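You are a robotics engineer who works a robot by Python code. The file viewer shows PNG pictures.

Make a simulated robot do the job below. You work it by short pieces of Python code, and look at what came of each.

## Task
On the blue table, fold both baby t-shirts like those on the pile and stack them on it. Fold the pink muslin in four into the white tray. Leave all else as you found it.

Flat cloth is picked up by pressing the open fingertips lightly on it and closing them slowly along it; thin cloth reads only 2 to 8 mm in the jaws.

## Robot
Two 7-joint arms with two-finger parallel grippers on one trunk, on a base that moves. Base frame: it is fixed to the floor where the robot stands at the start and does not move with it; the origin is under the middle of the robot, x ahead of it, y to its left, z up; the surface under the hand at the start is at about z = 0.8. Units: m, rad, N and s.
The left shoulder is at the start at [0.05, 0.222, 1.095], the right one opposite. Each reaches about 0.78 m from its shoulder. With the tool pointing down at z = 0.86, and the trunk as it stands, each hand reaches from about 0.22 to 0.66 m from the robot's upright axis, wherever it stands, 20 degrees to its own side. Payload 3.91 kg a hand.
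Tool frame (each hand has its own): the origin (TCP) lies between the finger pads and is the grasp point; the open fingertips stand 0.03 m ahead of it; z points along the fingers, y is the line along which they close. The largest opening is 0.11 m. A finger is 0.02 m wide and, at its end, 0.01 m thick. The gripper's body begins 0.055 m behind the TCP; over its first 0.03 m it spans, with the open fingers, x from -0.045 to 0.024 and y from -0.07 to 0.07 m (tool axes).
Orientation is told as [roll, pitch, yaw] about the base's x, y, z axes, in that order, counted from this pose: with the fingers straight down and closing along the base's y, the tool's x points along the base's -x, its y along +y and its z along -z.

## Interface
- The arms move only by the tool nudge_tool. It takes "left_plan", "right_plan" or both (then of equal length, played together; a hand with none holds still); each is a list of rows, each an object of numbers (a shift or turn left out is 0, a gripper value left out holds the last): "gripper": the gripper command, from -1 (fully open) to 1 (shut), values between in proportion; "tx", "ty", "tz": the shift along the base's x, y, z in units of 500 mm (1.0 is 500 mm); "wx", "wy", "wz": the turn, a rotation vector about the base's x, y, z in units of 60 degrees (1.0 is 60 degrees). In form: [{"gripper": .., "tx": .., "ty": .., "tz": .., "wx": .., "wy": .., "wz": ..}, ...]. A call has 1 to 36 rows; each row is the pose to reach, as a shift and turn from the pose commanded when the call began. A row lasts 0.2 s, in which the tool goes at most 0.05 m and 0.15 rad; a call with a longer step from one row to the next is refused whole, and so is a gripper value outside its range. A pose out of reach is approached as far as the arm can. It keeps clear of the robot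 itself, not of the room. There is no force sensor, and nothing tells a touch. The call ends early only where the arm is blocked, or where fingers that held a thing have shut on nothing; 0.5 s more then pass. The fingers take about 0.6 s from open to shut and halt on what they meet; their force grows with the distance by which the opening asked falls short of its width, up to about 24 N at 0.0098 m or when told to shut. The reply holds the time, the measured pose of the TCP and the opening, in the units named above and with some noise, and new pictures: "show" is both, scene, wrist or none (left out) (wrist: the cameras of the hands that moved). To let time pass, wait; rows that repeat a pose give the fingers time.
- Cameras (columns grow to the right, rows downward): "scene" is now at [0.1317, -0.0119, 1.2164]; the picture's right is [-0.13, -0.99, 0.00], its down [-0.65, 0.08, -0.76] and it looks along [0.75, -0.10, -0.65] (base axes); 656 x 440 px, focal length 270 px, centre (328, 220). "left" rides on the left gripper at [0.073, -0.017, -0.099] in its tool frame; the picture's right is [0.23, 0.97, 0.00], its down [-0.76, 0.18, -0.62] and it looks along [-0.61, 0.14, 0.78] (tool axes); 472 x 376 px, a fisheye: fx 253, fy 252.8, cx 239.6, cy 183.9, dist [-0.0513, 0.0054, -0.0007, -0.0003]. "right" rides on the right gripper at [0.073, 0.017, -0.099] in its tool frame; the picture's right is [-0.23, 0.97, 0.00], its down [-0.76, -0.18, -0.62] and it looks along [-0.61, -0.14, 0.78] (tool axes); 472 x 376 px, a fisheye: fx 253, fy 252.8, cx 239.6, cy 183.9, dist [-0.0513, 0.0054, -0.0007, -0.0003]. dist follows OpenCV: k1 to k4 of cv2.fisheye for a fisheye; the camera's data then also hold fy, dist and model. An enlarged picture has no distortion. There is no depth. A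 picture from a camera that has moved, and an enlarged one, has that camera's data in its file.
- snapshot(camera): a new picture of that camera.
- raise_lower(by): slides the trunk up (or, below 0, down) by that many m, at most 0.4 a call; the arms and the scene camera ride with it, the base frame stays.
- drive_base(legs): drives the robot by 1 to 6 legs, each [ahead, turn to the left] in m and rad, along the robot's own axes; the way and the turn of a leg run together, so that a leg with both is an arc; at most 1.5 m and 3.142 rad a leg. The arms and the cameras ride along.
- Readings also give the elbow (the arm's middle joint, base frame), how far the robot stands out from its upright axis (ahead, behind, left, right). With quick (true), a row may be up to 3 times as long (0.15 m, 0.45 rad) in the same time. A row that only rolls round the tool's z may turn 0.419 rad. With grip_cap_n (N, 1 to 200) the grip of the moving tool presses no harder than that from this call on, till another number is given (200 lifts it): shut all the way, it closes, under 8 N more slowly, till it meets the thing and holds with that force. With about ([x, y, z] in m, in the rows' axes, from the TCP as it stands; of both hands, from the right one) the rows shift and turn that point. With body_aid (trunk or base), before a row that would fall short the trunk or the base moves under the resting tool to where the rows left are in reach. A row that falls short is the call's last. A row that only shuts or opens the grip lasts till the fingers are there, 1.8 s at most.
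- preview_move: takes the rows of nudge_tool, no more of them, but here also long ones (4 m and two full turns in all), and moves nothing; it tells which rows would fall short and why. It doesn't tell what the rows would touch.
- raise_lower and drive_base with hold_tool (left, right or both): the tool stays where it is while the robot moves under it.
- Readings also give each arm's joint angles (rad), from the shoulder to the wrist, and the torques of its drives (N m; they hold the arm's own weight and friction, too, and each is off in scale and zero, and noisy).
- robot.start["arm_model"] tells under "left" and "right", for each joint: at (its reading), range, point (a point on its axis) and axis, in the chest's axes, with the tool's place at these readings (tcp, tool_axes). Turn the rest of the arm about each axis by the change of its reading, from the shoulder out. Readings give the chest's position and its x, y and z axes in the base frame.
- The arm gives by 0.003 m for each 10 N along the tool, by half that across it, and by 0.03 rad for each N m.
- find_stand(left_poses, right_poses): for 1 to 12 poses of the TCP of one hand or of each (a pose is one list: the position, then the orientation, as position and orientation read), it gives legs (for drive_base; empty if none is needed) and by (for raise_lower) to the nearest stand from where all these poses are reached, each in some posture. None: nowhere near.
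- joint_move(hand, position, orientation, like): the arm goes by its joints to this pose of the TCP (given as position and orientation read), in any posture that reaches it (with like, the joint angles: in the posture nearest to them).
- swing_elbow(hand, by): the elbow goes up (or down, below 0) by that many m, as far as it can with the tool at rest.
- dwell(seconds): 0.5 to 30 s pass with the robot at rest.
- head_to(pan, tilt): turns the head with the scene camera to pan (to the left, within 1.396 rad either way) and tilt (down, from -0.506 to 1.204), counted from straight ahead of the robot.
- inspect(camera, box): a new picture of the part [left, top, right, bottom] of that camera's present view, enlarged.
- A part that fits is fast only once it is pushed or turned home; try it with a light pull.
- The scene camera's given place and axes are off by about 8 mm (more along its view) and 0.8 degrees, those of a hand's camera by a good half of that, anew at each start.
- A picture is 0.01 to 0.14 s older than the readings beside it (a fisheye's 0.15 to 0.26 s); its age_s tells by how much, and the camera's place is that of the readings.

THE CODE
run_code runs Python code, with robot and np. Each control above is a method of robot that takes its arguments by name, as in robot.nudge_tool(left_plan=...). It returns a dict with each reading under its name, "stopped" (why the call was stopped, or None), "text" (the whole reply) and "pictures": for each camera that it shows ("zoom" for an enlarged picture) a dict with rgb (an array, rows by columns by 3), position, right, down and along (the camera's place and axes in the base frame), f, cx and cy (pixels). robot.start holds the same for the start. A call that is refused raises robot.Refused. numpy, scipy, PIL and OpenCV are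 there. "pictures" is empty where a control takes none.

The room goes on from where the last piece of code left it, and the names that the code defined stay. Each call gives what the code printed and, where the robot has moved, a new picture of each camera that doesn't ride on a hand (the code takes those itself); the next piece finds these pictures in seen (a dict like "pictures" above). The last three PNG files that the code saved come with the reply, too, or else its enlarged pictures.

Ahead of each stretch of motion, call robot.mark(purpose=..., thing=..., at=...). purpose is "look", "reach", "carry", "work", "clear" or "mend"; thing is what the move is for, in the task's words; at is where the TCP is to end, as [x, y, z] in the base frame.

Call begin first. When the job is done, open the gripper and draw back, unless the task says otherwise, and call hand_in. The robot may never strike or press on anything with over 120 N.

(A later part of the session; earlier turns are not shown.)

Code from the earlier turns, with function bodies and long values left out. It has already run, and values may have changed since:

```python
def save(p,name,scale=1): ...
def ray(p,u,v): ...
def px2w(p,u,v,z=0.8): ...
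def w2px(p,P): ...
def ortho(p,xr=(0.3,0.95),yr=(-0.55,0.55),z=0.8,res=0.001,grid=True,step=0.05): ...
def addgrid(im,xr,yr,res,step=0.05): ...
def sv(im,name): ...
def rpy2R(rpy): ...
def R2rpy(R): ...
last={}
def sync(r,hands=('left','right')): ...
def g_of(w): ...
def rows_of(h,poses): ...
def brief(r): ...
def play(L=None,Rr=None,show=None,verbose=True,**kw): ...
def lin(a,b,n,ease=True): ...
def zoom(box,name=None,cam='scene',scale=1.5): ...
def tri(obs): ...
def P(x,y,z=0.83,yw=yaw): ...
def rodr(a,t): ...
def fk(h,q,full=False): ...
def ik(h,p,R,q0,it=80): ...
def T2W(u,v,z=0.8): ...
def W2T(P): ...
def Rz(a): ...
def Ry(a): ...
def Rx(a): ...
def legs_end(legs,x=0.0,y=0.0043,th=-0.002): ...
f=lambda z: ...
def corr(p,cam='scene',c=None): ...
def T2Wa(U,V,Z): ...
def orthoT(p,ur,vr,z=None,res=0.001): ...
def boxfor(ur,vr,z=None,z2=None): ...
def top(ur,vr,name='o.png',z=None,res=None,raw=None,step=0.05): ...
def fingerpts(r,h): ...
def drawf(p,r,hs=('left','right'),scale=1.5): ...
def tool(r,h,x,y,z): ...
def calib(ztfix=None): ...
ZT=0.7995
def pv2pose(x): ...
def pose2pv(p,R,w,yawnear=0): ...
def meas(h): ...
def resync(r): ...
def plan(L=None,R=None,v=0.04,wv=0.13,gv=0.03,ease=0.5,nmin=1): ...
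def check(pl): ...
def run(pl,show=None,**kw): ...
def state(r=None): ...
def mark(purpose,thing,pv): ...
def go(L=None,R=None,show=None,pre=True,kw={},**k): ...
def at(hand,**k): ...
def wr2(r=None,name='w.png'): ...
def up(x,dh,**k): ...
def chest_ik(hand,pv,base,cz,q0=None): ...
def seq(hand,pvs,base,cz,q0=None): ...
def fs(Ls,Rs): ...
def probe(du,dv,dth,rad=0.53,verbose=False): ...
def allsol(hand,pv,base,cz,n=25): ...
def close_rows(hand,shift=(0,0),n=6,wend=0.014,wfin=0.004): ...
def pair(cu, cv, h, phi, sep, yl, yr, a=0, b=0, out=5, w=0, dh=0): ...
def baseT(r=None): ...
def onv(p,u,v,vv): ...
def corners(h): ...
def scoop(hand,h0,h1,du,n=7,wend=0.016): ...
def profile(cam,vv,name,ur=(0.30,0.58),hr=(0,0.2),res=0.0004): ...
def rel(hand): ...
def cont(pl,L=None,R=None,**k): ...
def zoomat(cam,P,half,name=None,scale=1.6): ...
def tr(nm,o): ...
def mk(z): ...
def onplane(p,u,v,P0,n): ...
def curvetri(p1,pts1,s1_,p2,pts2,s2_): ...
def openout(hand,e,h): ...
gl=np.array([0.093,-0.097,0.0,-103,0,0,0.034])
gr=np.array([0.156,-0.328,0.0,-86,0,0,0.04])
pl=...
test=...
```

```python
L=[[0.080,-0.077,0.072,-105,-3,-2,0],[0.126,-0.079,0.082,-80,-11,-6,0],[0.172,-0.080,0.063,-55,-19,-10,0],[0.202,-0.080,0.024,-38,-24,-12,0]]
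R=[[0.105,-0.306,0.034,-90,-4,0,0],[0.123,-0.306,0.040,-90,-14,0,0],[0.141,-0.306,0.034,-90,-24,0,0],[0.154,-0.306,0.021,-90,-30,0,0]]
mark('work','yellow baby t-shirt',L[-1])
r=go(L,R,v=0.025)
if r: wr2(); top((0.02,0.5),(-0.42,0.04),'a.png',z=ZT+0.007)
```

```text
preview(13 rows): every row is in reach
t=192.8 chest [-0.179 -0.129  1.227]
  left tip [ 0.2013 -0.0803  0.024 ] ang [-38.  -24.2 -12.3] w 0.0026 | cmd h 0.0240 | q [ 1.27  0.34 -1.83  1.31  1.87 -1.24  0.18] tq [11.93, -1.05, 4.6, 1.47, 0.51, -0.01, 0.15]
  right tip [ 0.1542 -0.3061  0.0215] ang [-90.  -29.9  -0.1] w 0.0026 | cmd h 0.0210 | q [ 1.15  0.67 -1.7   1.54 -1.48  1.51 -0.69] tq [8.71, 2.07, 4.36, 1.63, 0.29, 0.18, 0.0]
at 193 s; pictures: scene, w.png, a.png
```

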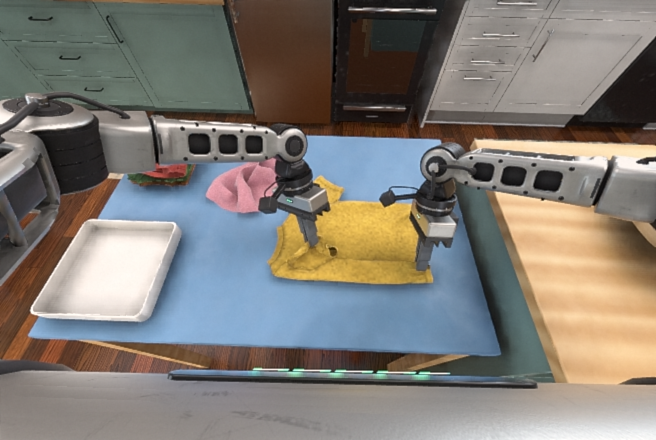

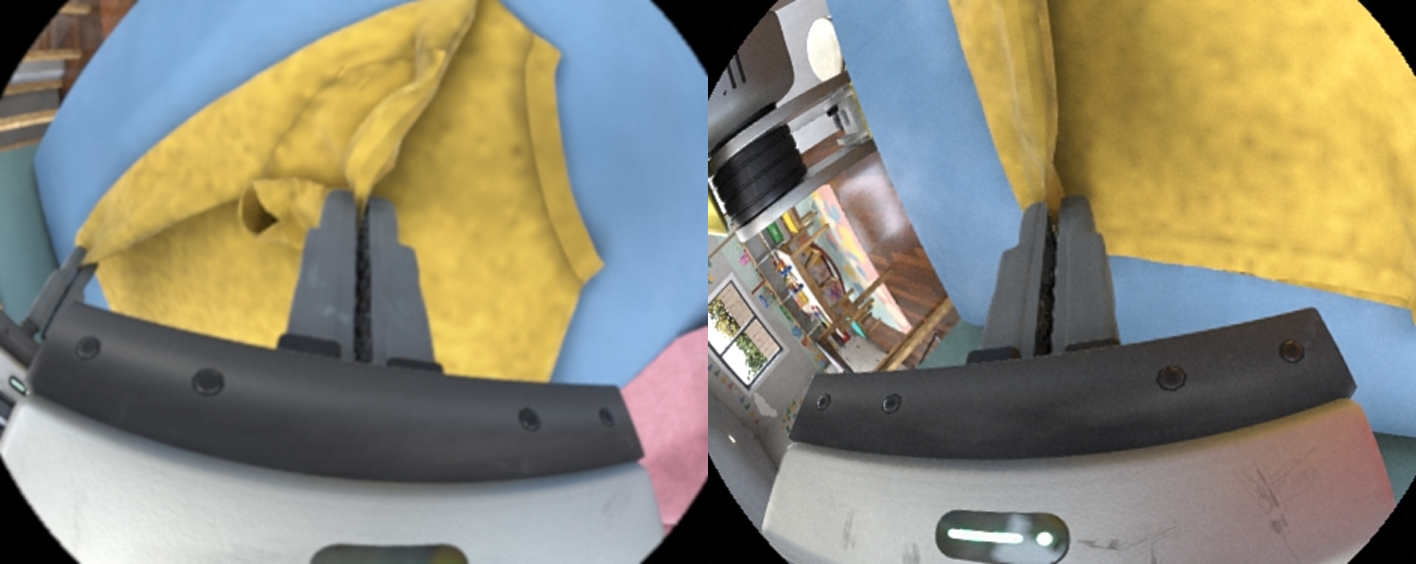

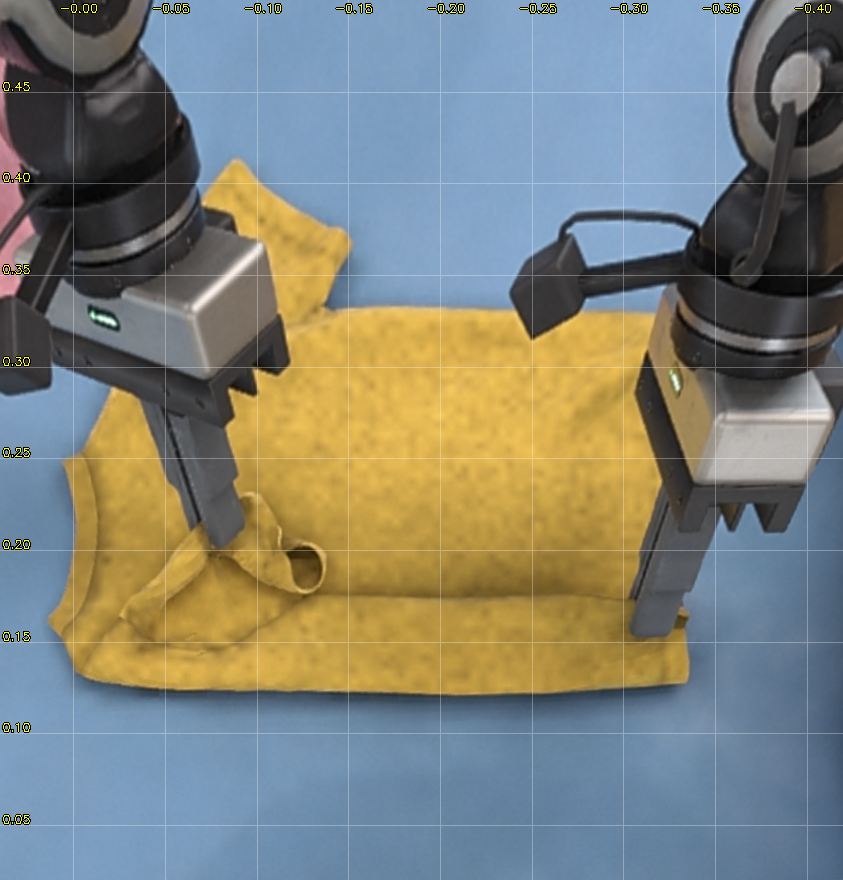

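```python
pl={'left':np.array([at('left',du=0.008,dh=-0.002),at('left',du=0.013,dh=-0.002,w=0.016),at('left',du=0.018,w=0.024)]),'right':np.array([at('right',du=0.002),at('right',du=0.004,w=0.016),at('right',du=0.008,w=0.024)])}
L=[at('left',w=0.03,du=0.035,dv=0.004,h=0.028),[0.27,-0.085,0.06,-60,-14,-6,0.038],[0.31,-0.09,0.075,-85,-4,-2,0.04]]
R=[at('right',w=0.03,du=0.024,h=0.026),[0.21,-0.308,0.06,-90,-18,0,0.038],[0.27,-0.312,0.075,-90,-4,0,0.04]]
pl=cont(pl,L,R,v=0.028,ease=0.3)
if check(pl):
    mark('clear','yellow baby t-shirt',L[-1]); r=run(pl)
    wr2(); top((0.02,0.5),(-0.42,0.04),'a.png',z=ZT+0.007)
    mark('reach','yellow baby t-shirt',[0.383,-0.112,0,-127,0,0,0.04])
    r=robot.raise_lower(by=-0.08,hold_tool='both'); resync(r); state(r)
```

```text
preview(12 rows): every row is in reach
t=196.2 chest [-0.179 -0.129  1.227]
  left tip [ 0.3095 -0.0899  0.0755] ang [-85.   -4.   -2.1] w 0.0407 | cmd h 0.0750 | q [ 1.45  0.19 -1.85  1.19  1.66 -1.25 -0.51] tq [13.15, -0.14, 4.54, 0.79, 0.12, 0.13, 0.13]
  right tip [ 0.2704 -0.3122  0.0756] ang [-89.9  -3.9   0.1] w 0.0403 | cmd h 0.0750 | q [ 1.32  0.72 -1.66  1.61 -1.72  1.37 -0.64] tq [9.34, 2.58, 5.05, 1.25, 0.07, -0.08, -0.01]
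t=198.1 chest [-0.179 -0.129  1.146]
  left tip [ 0.3096 -0.0901  0.0763] ang [-84.9  -4.   -2.1] w 0.0407 | cmd h 0.0763 | q [ 1.59  0.24 -1.78  1.28  1.73 -1.38 -0.48] tq [13.06, -0.87, 4.5, -0.36, 0.14, 0.17, 0.05]
  right tip [ 0.2701 -0.3125  0.0766] ang [-89.9  -3.9   0.1] w 0.0403 | cmd h 0.0766 | q [ 1.46  0.76 -1.59  1.7  -1.6   1.52 -0.61] tq [9.18, 0.75, 4.83, 0.26, 0.01, -0.16, -0.02]
at 198 s; pictures: scene, w.png, a.png
```

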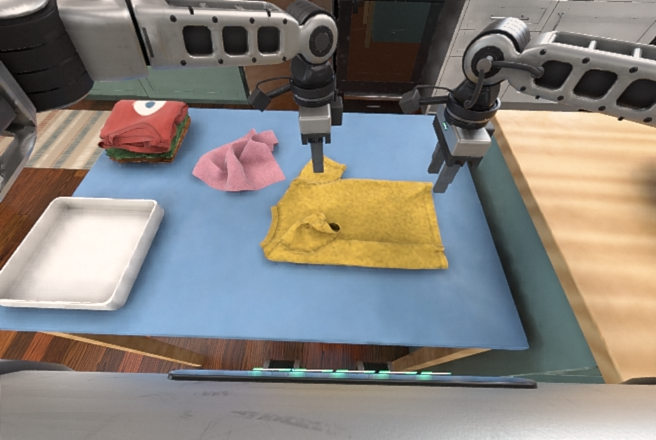

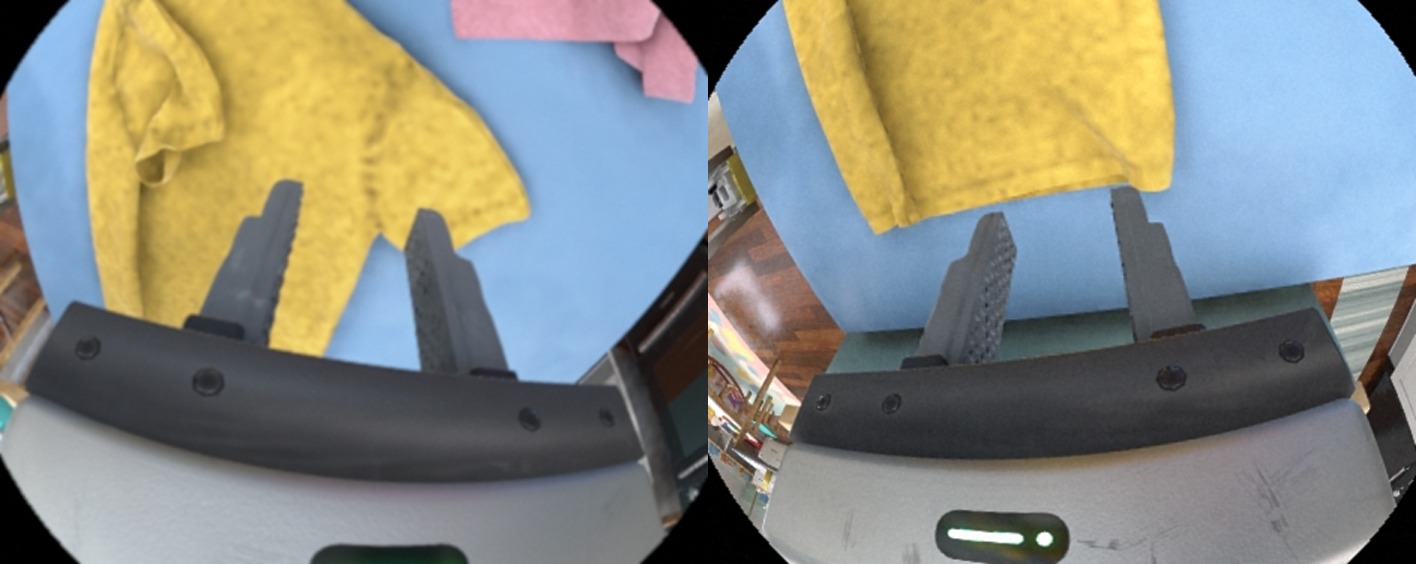

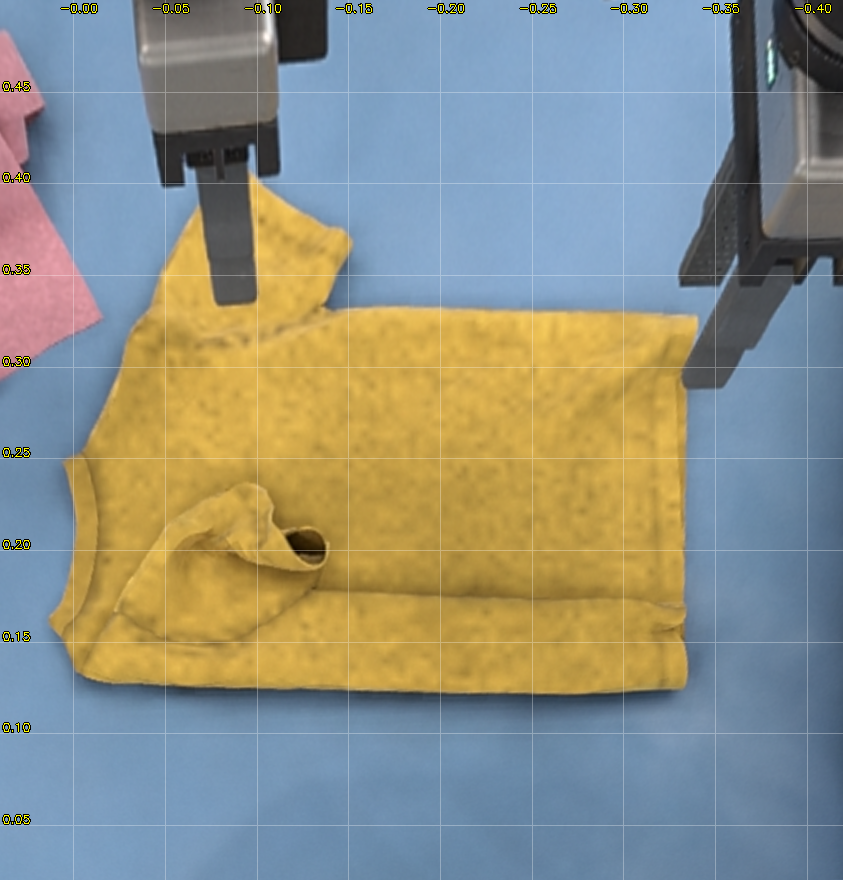

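```python
ys=zoomat('scene',T2W(0.195,-0.09,0.81),30,'a.png',1.6); yl=zoomat('left',T2W(0.195,-0.09,0.81),55,'b.png',1.8)
```

```text
at 198 s; pictures: a.png, b.png
```

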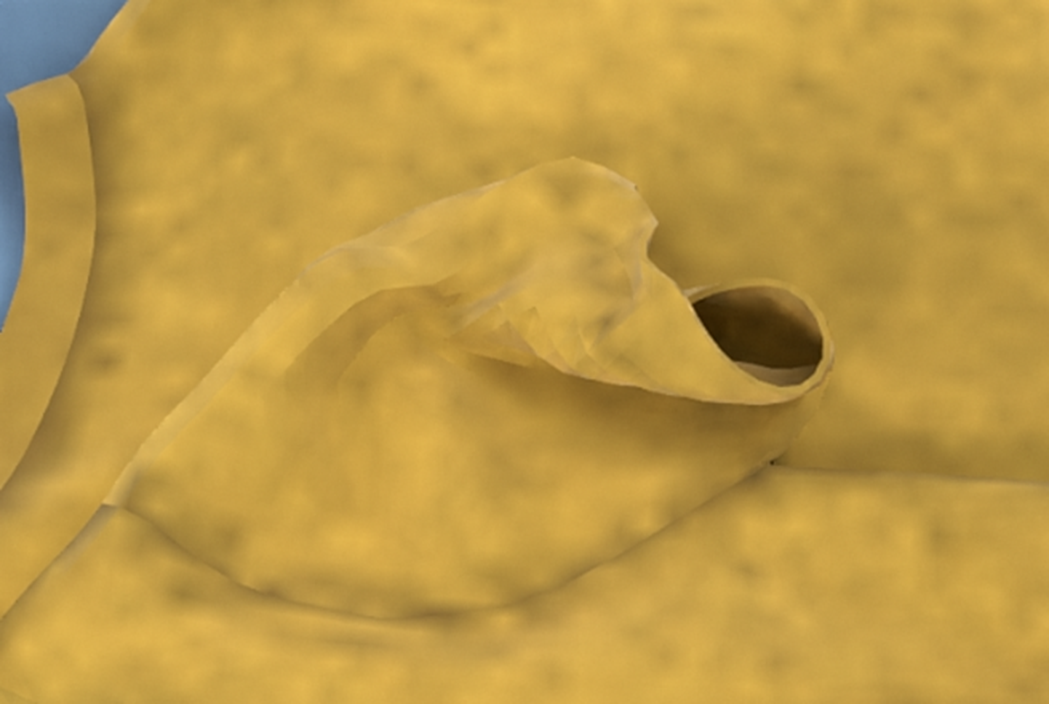

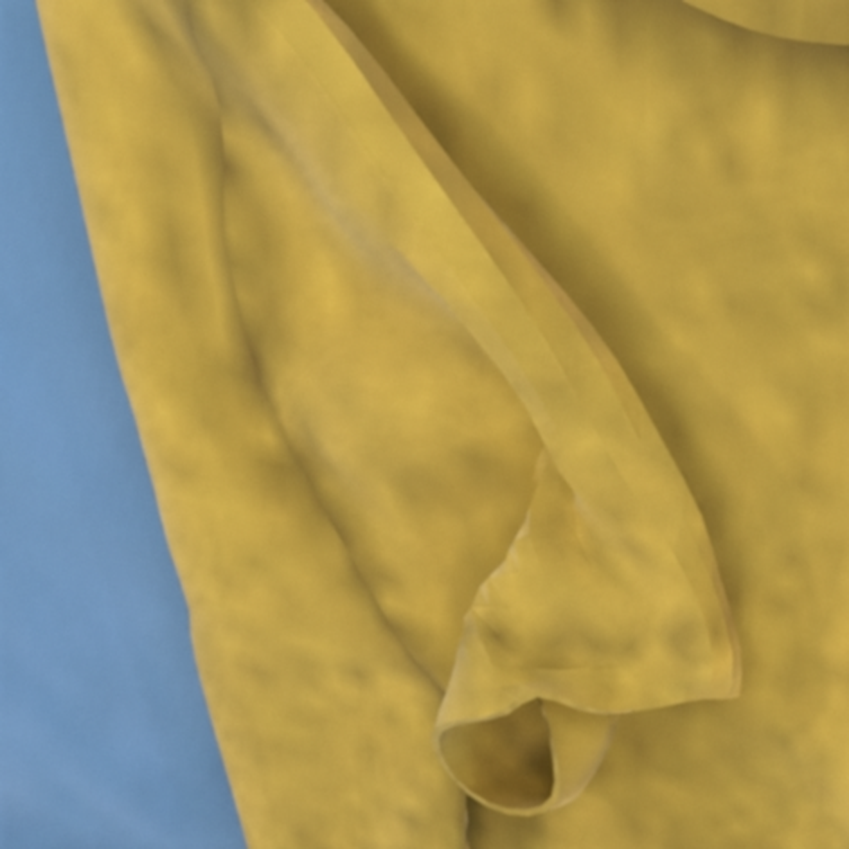

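```python
tr('cuff top corner',[(ys,637,187,1.6),(yl,740,695,1.8)])
tr('armpit',[(ys,772,464,1.6),(yl,465,800,1.8)])
curvetri(ys,[(760,404),(800,393),(832,350),(770,281),(690,300),(648,258)],1.6,yl,[(740,695),(610,714),(540,698),(440,727),(440,752),(475,795),(530,814),(555,795),(550,740),(541,703)],1.8)
```

```text
cuff top corner [ 0.2291 -0.1053  0.0111] [array([-2.2,  1.3]), array([0.5, 2.1])]
armpit [ 0.1753 -0.1356  0.0202] [array([ 23. , -13.5]), array([ -7.7, -18.9])]
(760, 404) [ 0.1782 -0.1277  0.0269] [array([0.3, 0.1]), array([-0.1, -0.1])]
(800, 393) [ 0.1809 -0.1339  0.026 ] [array([0. , 0.2]), array([0. , 0.1])]
(832, 350) [ 0.1922 -0.1392  0.021 ] [array([0.1, 0.1]), array([-0.,  0.])]
(770, 281) [ 0.1941 -0.1285  0.0382] [array([0. , 0.2]), array([0. , 0.1])]
(690, 300) [ 0.2074 -0.1158  0.0106] [array([0.1, 0.1]), array([-0., -0.])]
(648, 258) [ 0.2031 -0.1089  0.0298] [array([0.2, 0.1]), array([-0., -0.])]
at 198 s; pictures: none, as the robot has not moved
```

```python
L=[[0.21,-0.105,0.07,-98,0,0,0.02],[0.152,-0.116,0.04,-103,0,0,0.016],[0.153,-0.119,0.018,-104,0,0,0.016],[0.19,-0.127,0.016,-104,0,0,0.016],[0.232,-0.136,0.016,-104,0,0,0.016],[0.275,-0.13,0.045,-112,0,0,0.03],[0.35,-0.112,0.045,-124,0,0,0.04]]
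mark('work','yellow baby t-shirt',L[4])
r=go(L=L,v=0.026)
if r: wr2(); ys=zoomat('scene',T2W(0.195,-0.09,0.81),36,'b.png',1.6); top((0.08,0.44),(-0.38,0.04),'a.png',z=ZT+0.007)
```

```text
preview(17 rows): every row is in reach
t=201.9 chest [-0.179 -0.129  1.148]
  left tip [ 0.3494 -0.1121  0.0441] ang [-124.    -0.2    0.2] w 0.0400 | cmd h 0.0450 | q [ 1.51  0.07 -1.79  1.01  1.64 -1.36 -1.24] tq [14.38, 0.02, 3.83, 0.36, -0.06, 0.15, 0.09]
  right tip [ 0.2701 -0.3121  0.075 ] ang [-89.9  -3.9   0.1] w 0.0403 | cmd h 0.0766 | q [ 1.46  0.76 -1.6   1.7  -1.61  1.52 -0.61] tq [9.64, 1.55, 5.13, 0.53, 0.08, -0.04, 0.01]
at 202 s; pictures: scene, w.png, b.png, a.png
```

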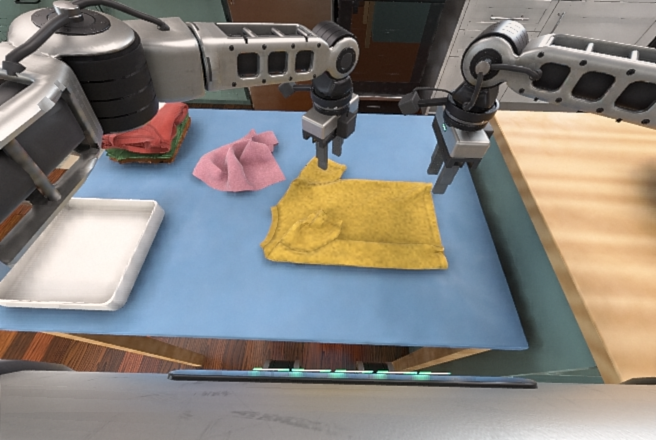

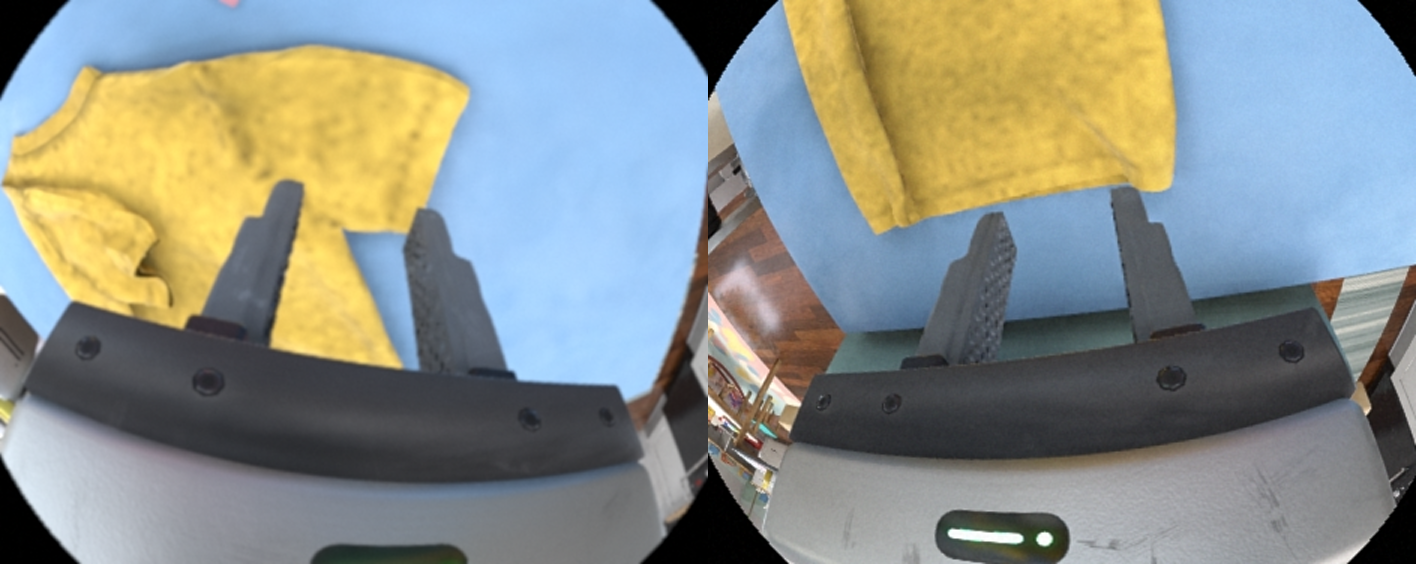

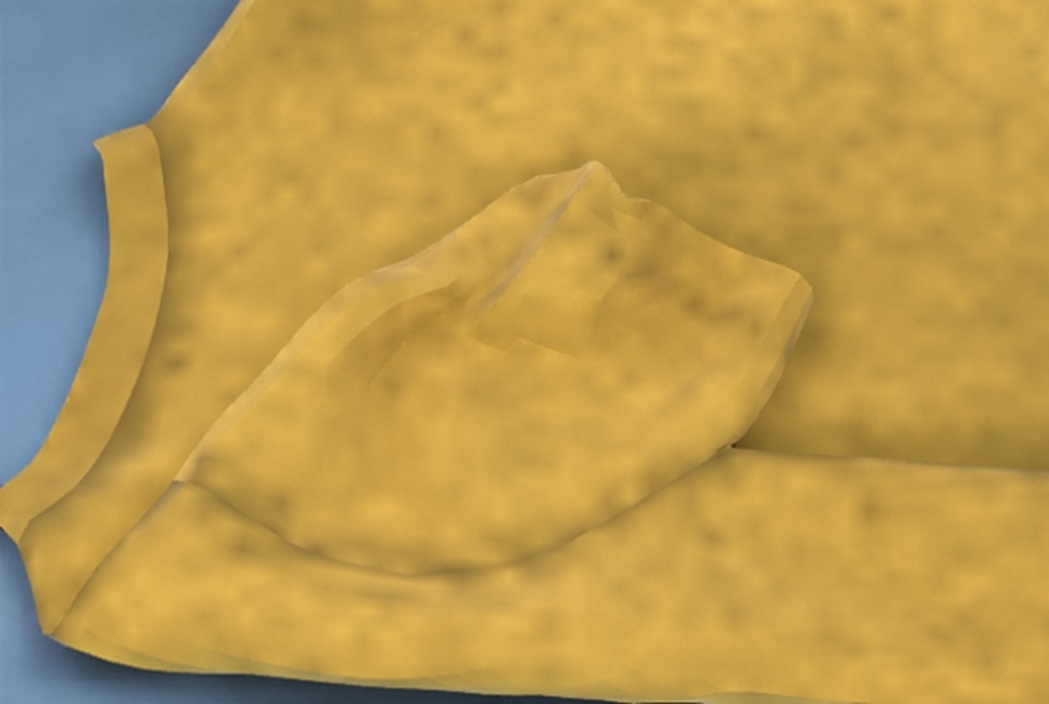

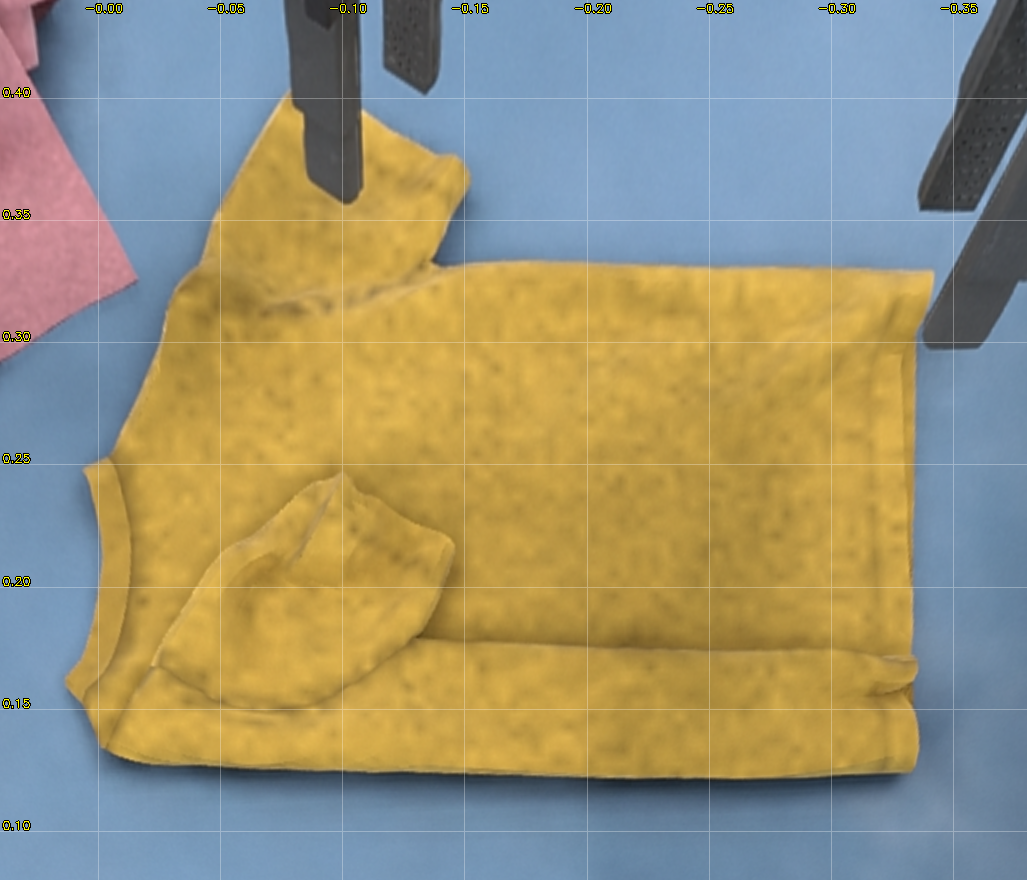

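```python
nL=np.array([0.8,-0.6]); gl=np.array([0.383,-0.112,0.0,-127,0,0,0.04]); gr=np.array([0.321,-0.313,0.0,-91,0,0,0.04])
pl=plan(L=[up(gl,0.032,du=-0.006),up(gl,0.015)],R=[up(gr,0.04,du=-0.008),up(gr,0.015)],v=0.03,ease=0.4)
for h,g in (('left',gl),('right',gr)): pl[h]=np.vstack([pl[h],up(g,0.006),g])
if check(pl):
    mark('reach','yellow baby t-shirt',gl); r=run(pl); wr2()
```

```text
preview(6 rows): every row is in reach
t=203.4 chest [-0.181 -0.129  1.148]
  left tip [ 0.3826 -0.1119  0.0028] ang [-127.2    0.2    0.3] w 0.0400 | cmd h -0.0000 | q [ 1.39 -0.09 -1.77  0.62  1.61 -1.32 -1.51] tq [11.53, -1.74, 2.09, 0.09, 0.09, 0.13, 0.04]
  right tip [ 0.3212 -0.3129  0.0027] ang [-91.2  -0.1  -0.1] w 0.0403 | cmd h -0.0000 | q [ 1.34  0.64 -1.63  1.43 -1.73  1.35 -0.71] tq [7.93, 0.55, 3.41, 0.57, 0.09, -0.43, 0.03]
at 203 s; pictures: scene, w.png
```

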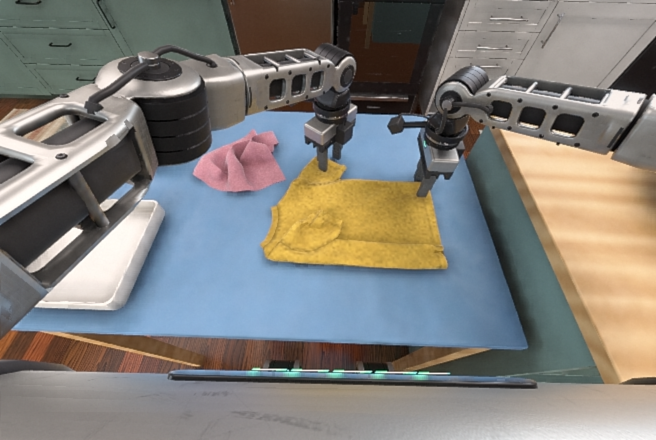

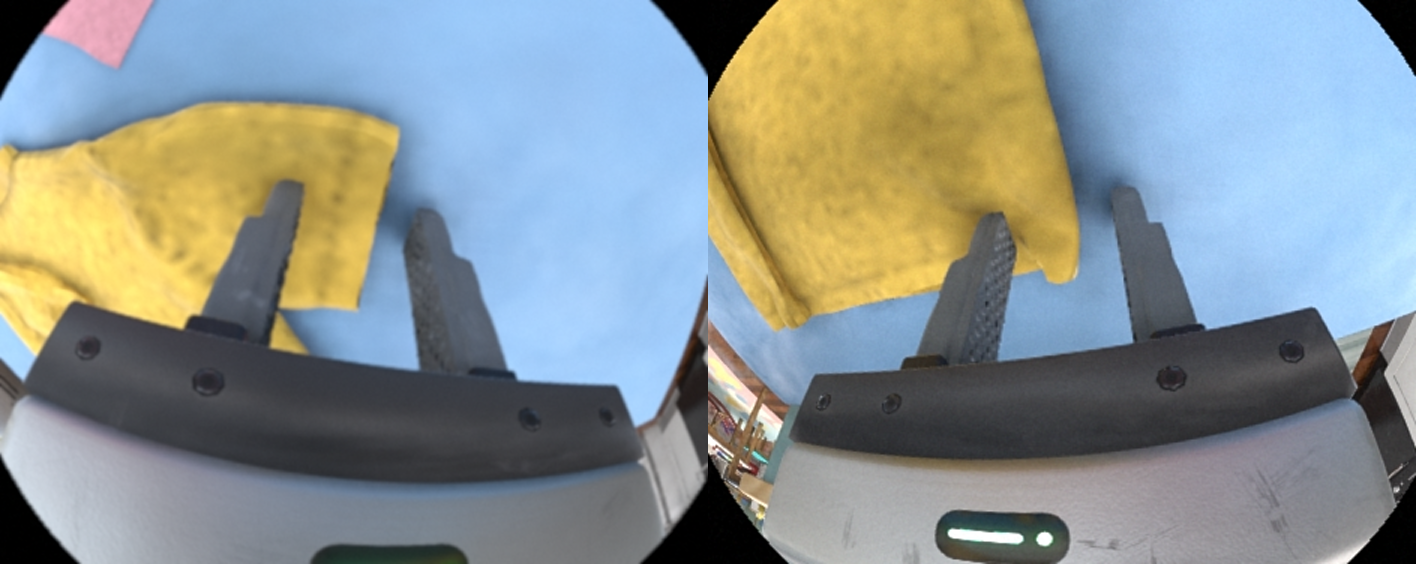

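```python
mark('work','yellow baby t-shirt',[0.203,-0.10,0.03,-55,25,14,0])
r=run({'left':close_rows('left',-0.017*nL),'right':close_rows('right',(-0.017,0))})
if min(last['left_width'],last['right_width'])>0.002:
    L=[[0.350,-0.101,0.045,-117,3,2,0],[0.290,-0.10,0.078,-92,12,7,0],[0.236,-0.10,0.066,-70,20,11,0],[0.201,-0.10,0.031,-56,25,14,0]]
    R=[[0.300,-0.313,0.021,-91,4,0,0],[0.280,-0.313,0.035,-91,14,0,0],[0.259,-0.313,0.032,-91,24,0,0],[0.244,-0.313,0.020,-91,30,0,0]]
    r=go(L,R,v=0.025)
    if r: wr2(); top((0.08,0.44),(-0.38,0.04),'a.png',z=ZT+0.007)
```

```text
t=205.2 chest [-0.18  -0.129  1.148]
  left tip [ 0.3703 -0.103   0.0028] ang [-127.1    0.1   -0.1] w 0.0052 | cmd h -0.0000 | q [ 1.43  0.   -1.83  0.8   1.65 -1.29 -1.43] tq [10.89, -0.21, 1.62, 0.33, 0.06, -0.27, 0.07]
  right tip [ 0.3056 -0.3117  0.003 ] ang [-91.    0.4   0.1] w 0.0030 | cmd h -0.0000 | q [ 1.33  0.68 -1.64  1.53 -1.76  1.34 -0.66] tq [7.2, 2.73, 2.94, 1.14, 0.23, 0.09, 0.01]
preview(13 rows): every row is in reach
t=208.5 chest [-0.179 -0.129  1.147]
  left tip [ 0.2005 -0.1003  0.0301] ang [-56.1  24.8  14. ] w 0.0044 | cmd h 0.0310 | q [ 1.61  0.07 -2.04  1.93  1.1  -1.5   0.98] tq [10.02, -0.11, 4.28, 0.58, -0.26, -0.3, 0.1]
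  right tip [ 0.2436 -0.3123  0.0185] ang [-91.3  29.7   0.1] w 0.0030 | cmd h 0.0200 | q [ 1.25  0.96 -1.76  2.22 -2.53  1.25 -0.05] tq [7.46, 3.27, 4.48, 1.78, -0.29, -0.09, -0.01]
at 208 s; pictures: scene, w.png, a.png
```

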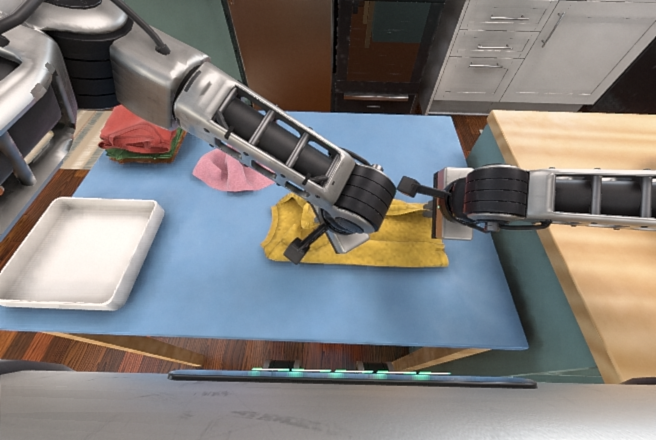

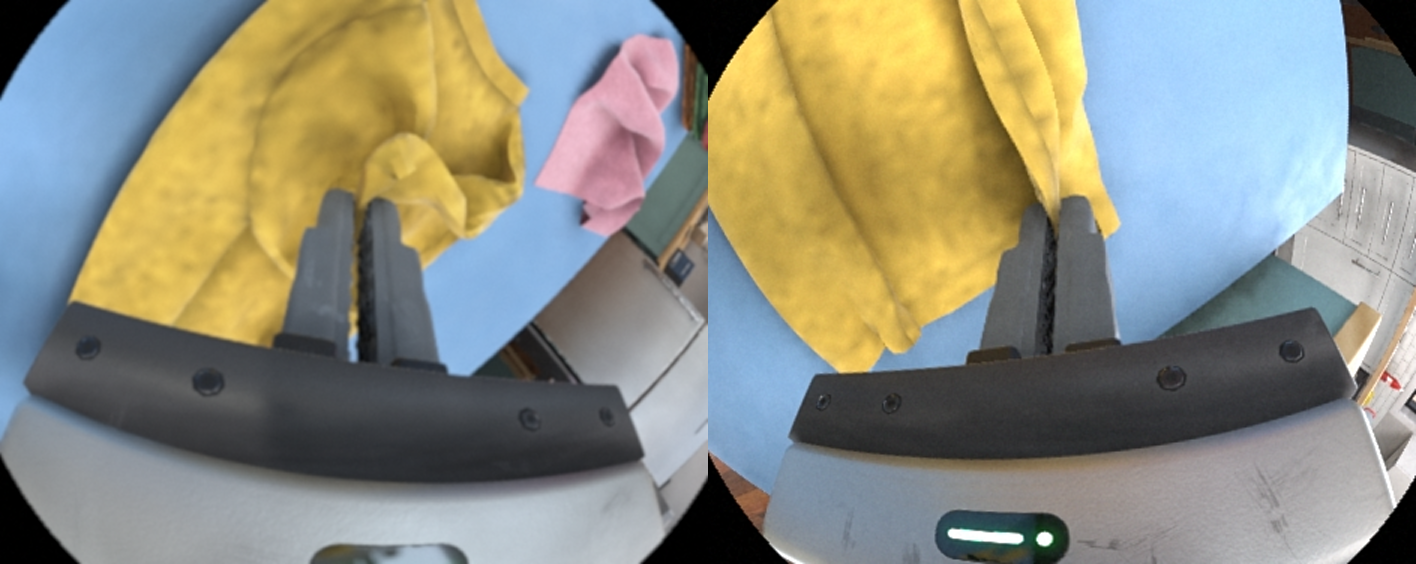

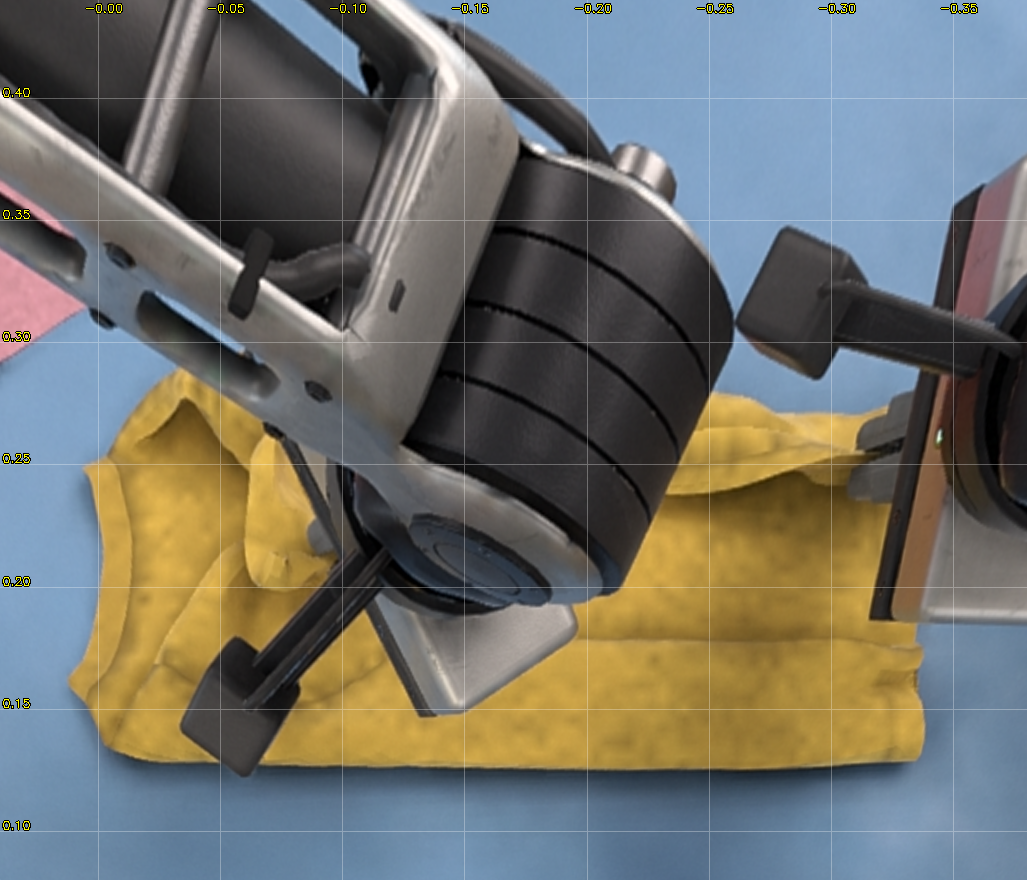

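```python
yl=zoomat('left',T2W(0.255,-0.06,0.815),85,'b.png',1.8); ys=zoomat('scene',T2W(0.245,-0.045,0.81),28,'c.png',1.6)
sv(addgrid(orthoT(yl,(0.14,0.34),(-0.16,0.04),ZT+0.008,0.0003),(0.14,0.34),(-0.16,0.04),0.0003,0.02),'a.png')
```

```text
at 208 s; pictures: b.png, c.png, a.png
```

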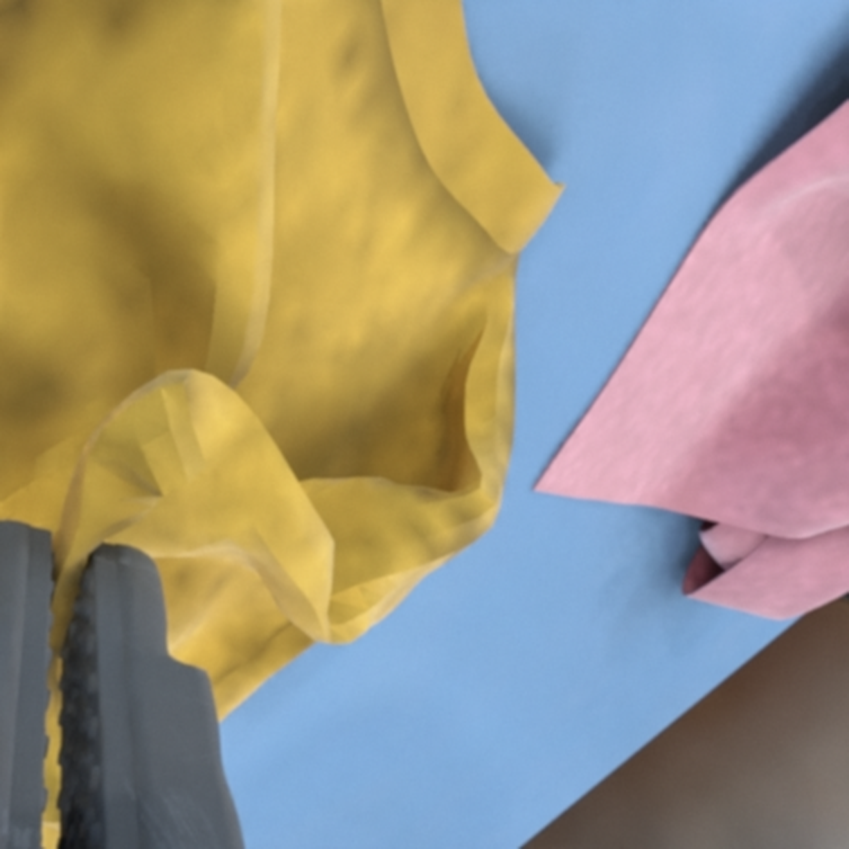

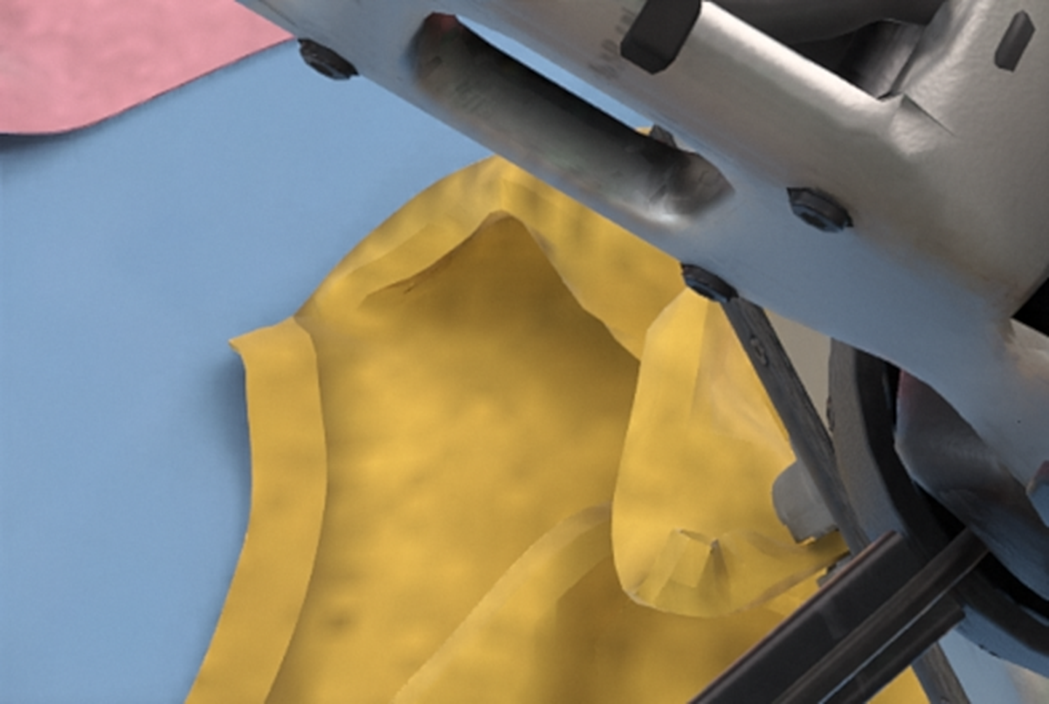

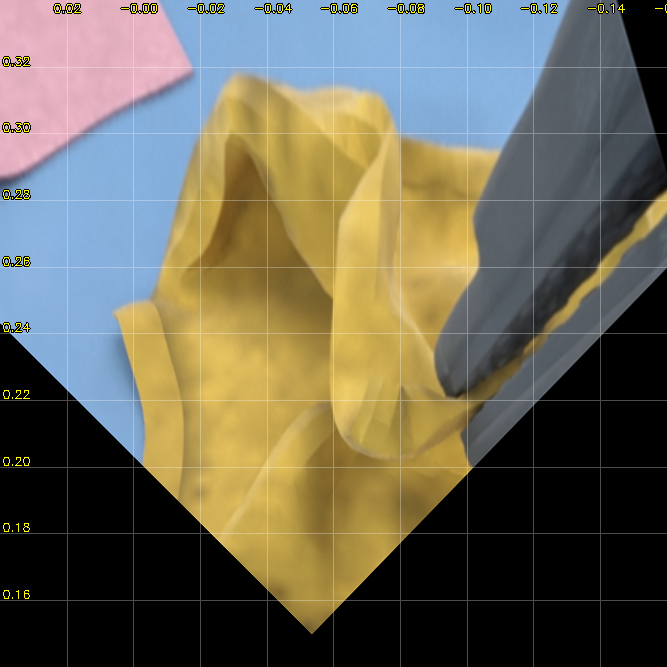

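```python
r=go(L=[[0.188,-0.103,0.033,-48,27,14,0],[0.174,-0.106,0.030,-42,28,14,0]],v=0.012)
if r:
    wr2(); yl=zoomat('left',T2W(0.245,-0.06,0.815),85,'b.png',1.8); top((0.08,0.44),(-0.38,0.04),'a.png',z=ZT+0.007)
```

```text
preview(4 rows): every row is in reach
t=209.8 chest [-0.179 -0.129  1.147]
  left tip [ 0.1738 -0.1064  0.029 ] ang [-42.1  27.9  14.2] w 0.0044 | cmd h 0.0300 | q [ 1.56  0.02 -2.03  2.    1.03 -1.61  1.34] tq [9.98, -0.01, 4.46, 1.6, -0.14, -0.42, 0.03]
  right tip [ 0.2438 -0.3125  0.0187] ang [-91.3  29.7  -0. ] w 0.0030 | cmd h 0.0200 | q [ 1.25  0.96 -1.76  2.22 -2.53  1.25 -0.05] tq [7.27, 2.49, 4.32, 1.91, -0.38, -0.14, 0.02]
at 210 s; pictures: scene, w.png, b.png, a.png
```

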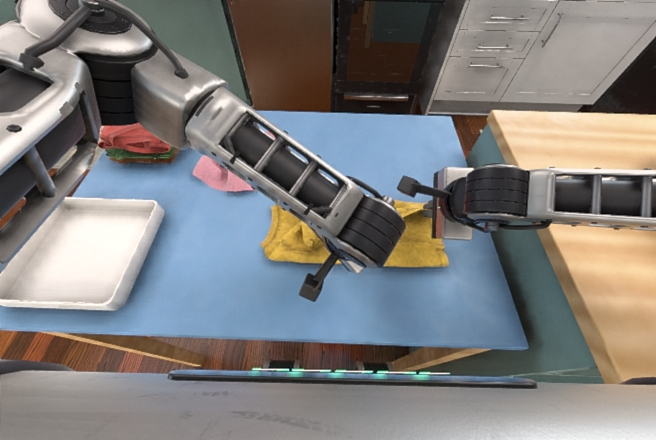

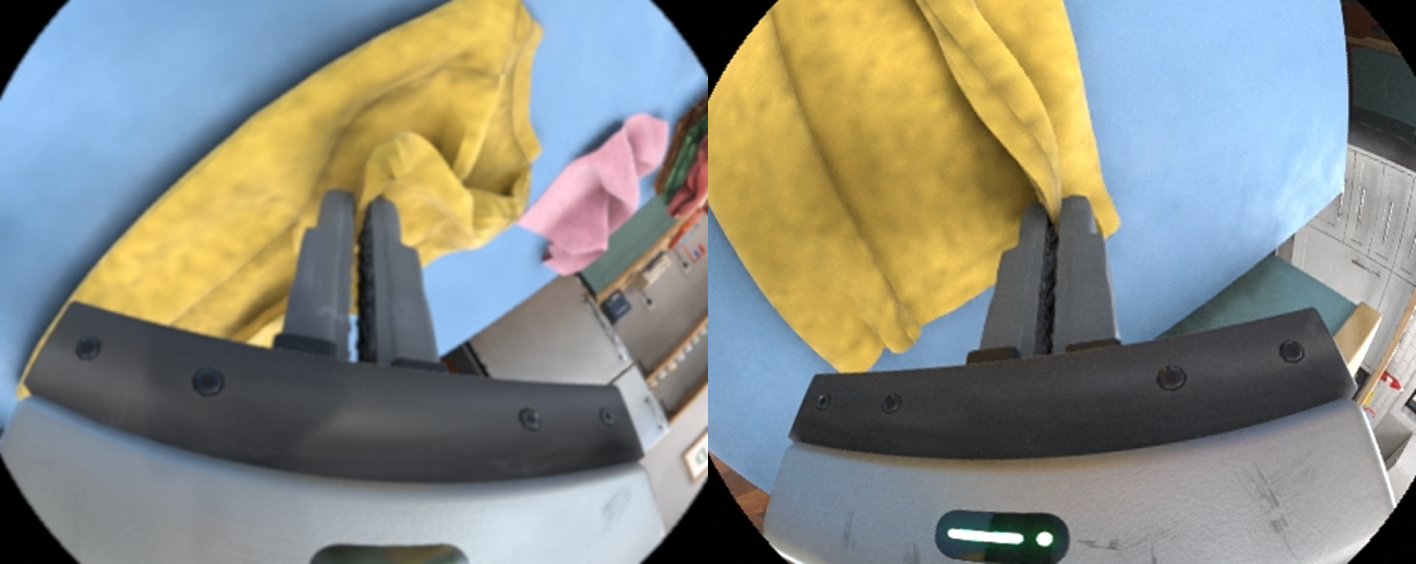

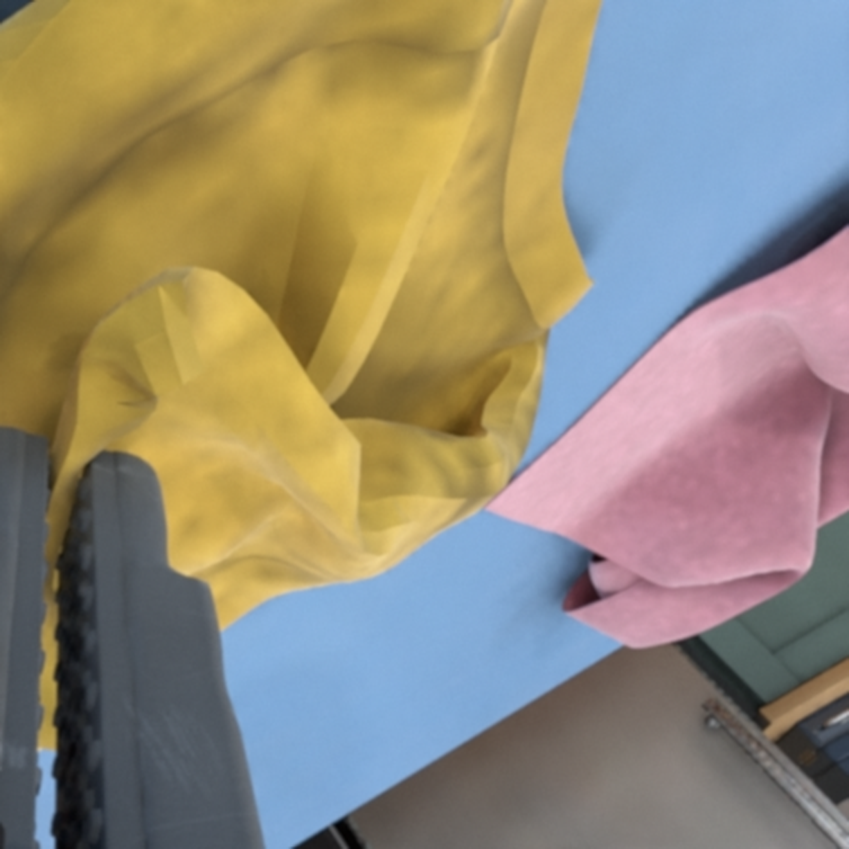

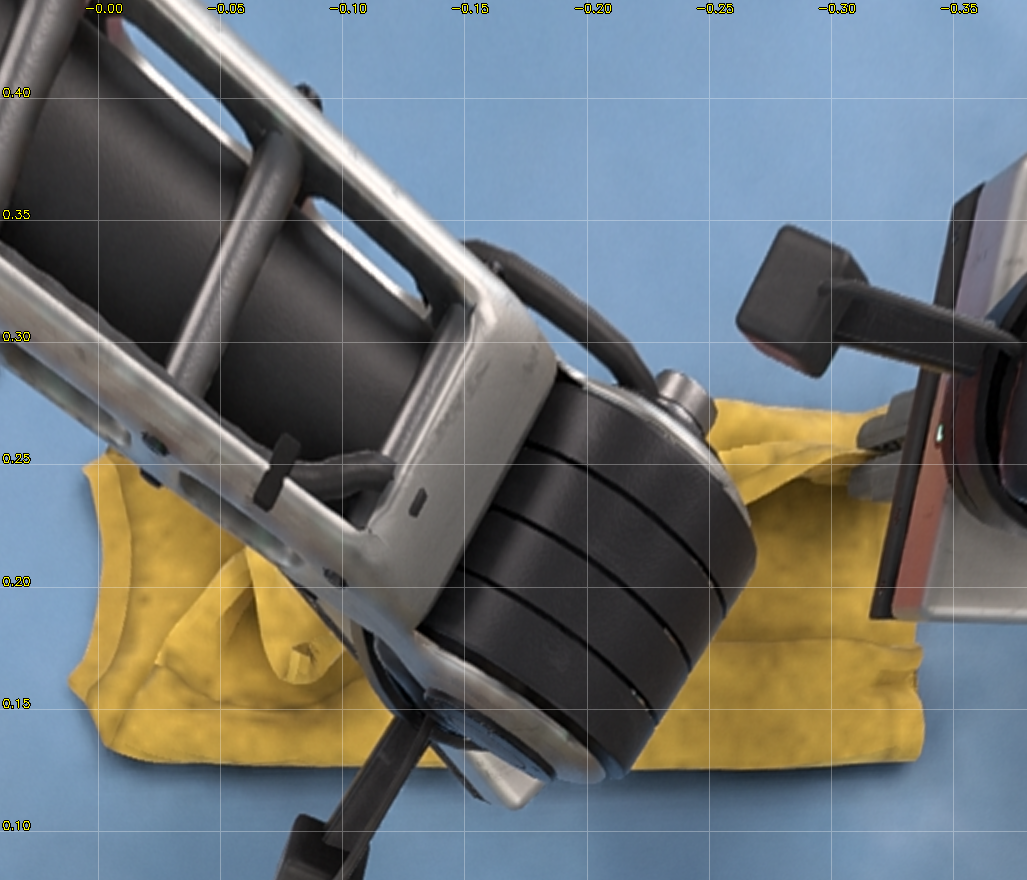

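```python
pl={'left':np.array([at('left',du=-0.002,w=0.016),at('left',du=-0.006,w=0.024)]),'right':np.array([at('right',du=-0.002,w=0.016),at('right',du=-0.006,w=0.024,dh=0.002)])}
L=[at('left',w=0.03,du=-0.022,dv=-0.008,h=0.034),[0.14,-0.10,0.075,-40,15,6,0.038],[0.13,0.02,0.12,-40,5,0,0.04]]
R=[at('right',w=0.03,du=-0.024,h=0.027),[0.205,-0.32,0.06,-93,18,0,0.038],[0.22,-0.385,0.12,-115,4,0,0.04]]
pl=cont(pl,L,R,v=0.03,ease=0.3)
if check(pl):
    mark('clear','yellow baby t-shirt',L[-1]); r=run(pl)
    wr2(); top((0.08,0.36),(-0.38,0.04),'a.png',z=ZT+0.008); ys=zoomat('scene',T2W(0.22,-0.08,0.81),45,'c.png',1.6)
```

```text
preview(10 rows): every row is in reach
t=212.2 chest [-0.179 -0.129  1.147]
  left tip [0.1293 0.0196 0.1189] ang [-40.3   4.9  -0.1] w 0.0392 | cmd h 0.1200 | q [ 1.67  0.84 -1.72  2.38  1.48 -1.47  0.83] tq [8.34, -1.18, 3.75, 0.08, 0.01, -0.03, 0.1]
  right tip [ 0.2196 -0.3851  0.1192] ang [-115.1    3.9   -0.2] w 0.0389 | cmd h 0.1200 | q [ 1.5   1.13 -1.52  2.07 -1.66  1.54 -0.17] tq [7.5, 0.87, 4.98, -0.01, -0.04, -0.23, -0.01]
at 212 s; pictures: scene, w.png, a.png, c.png
```

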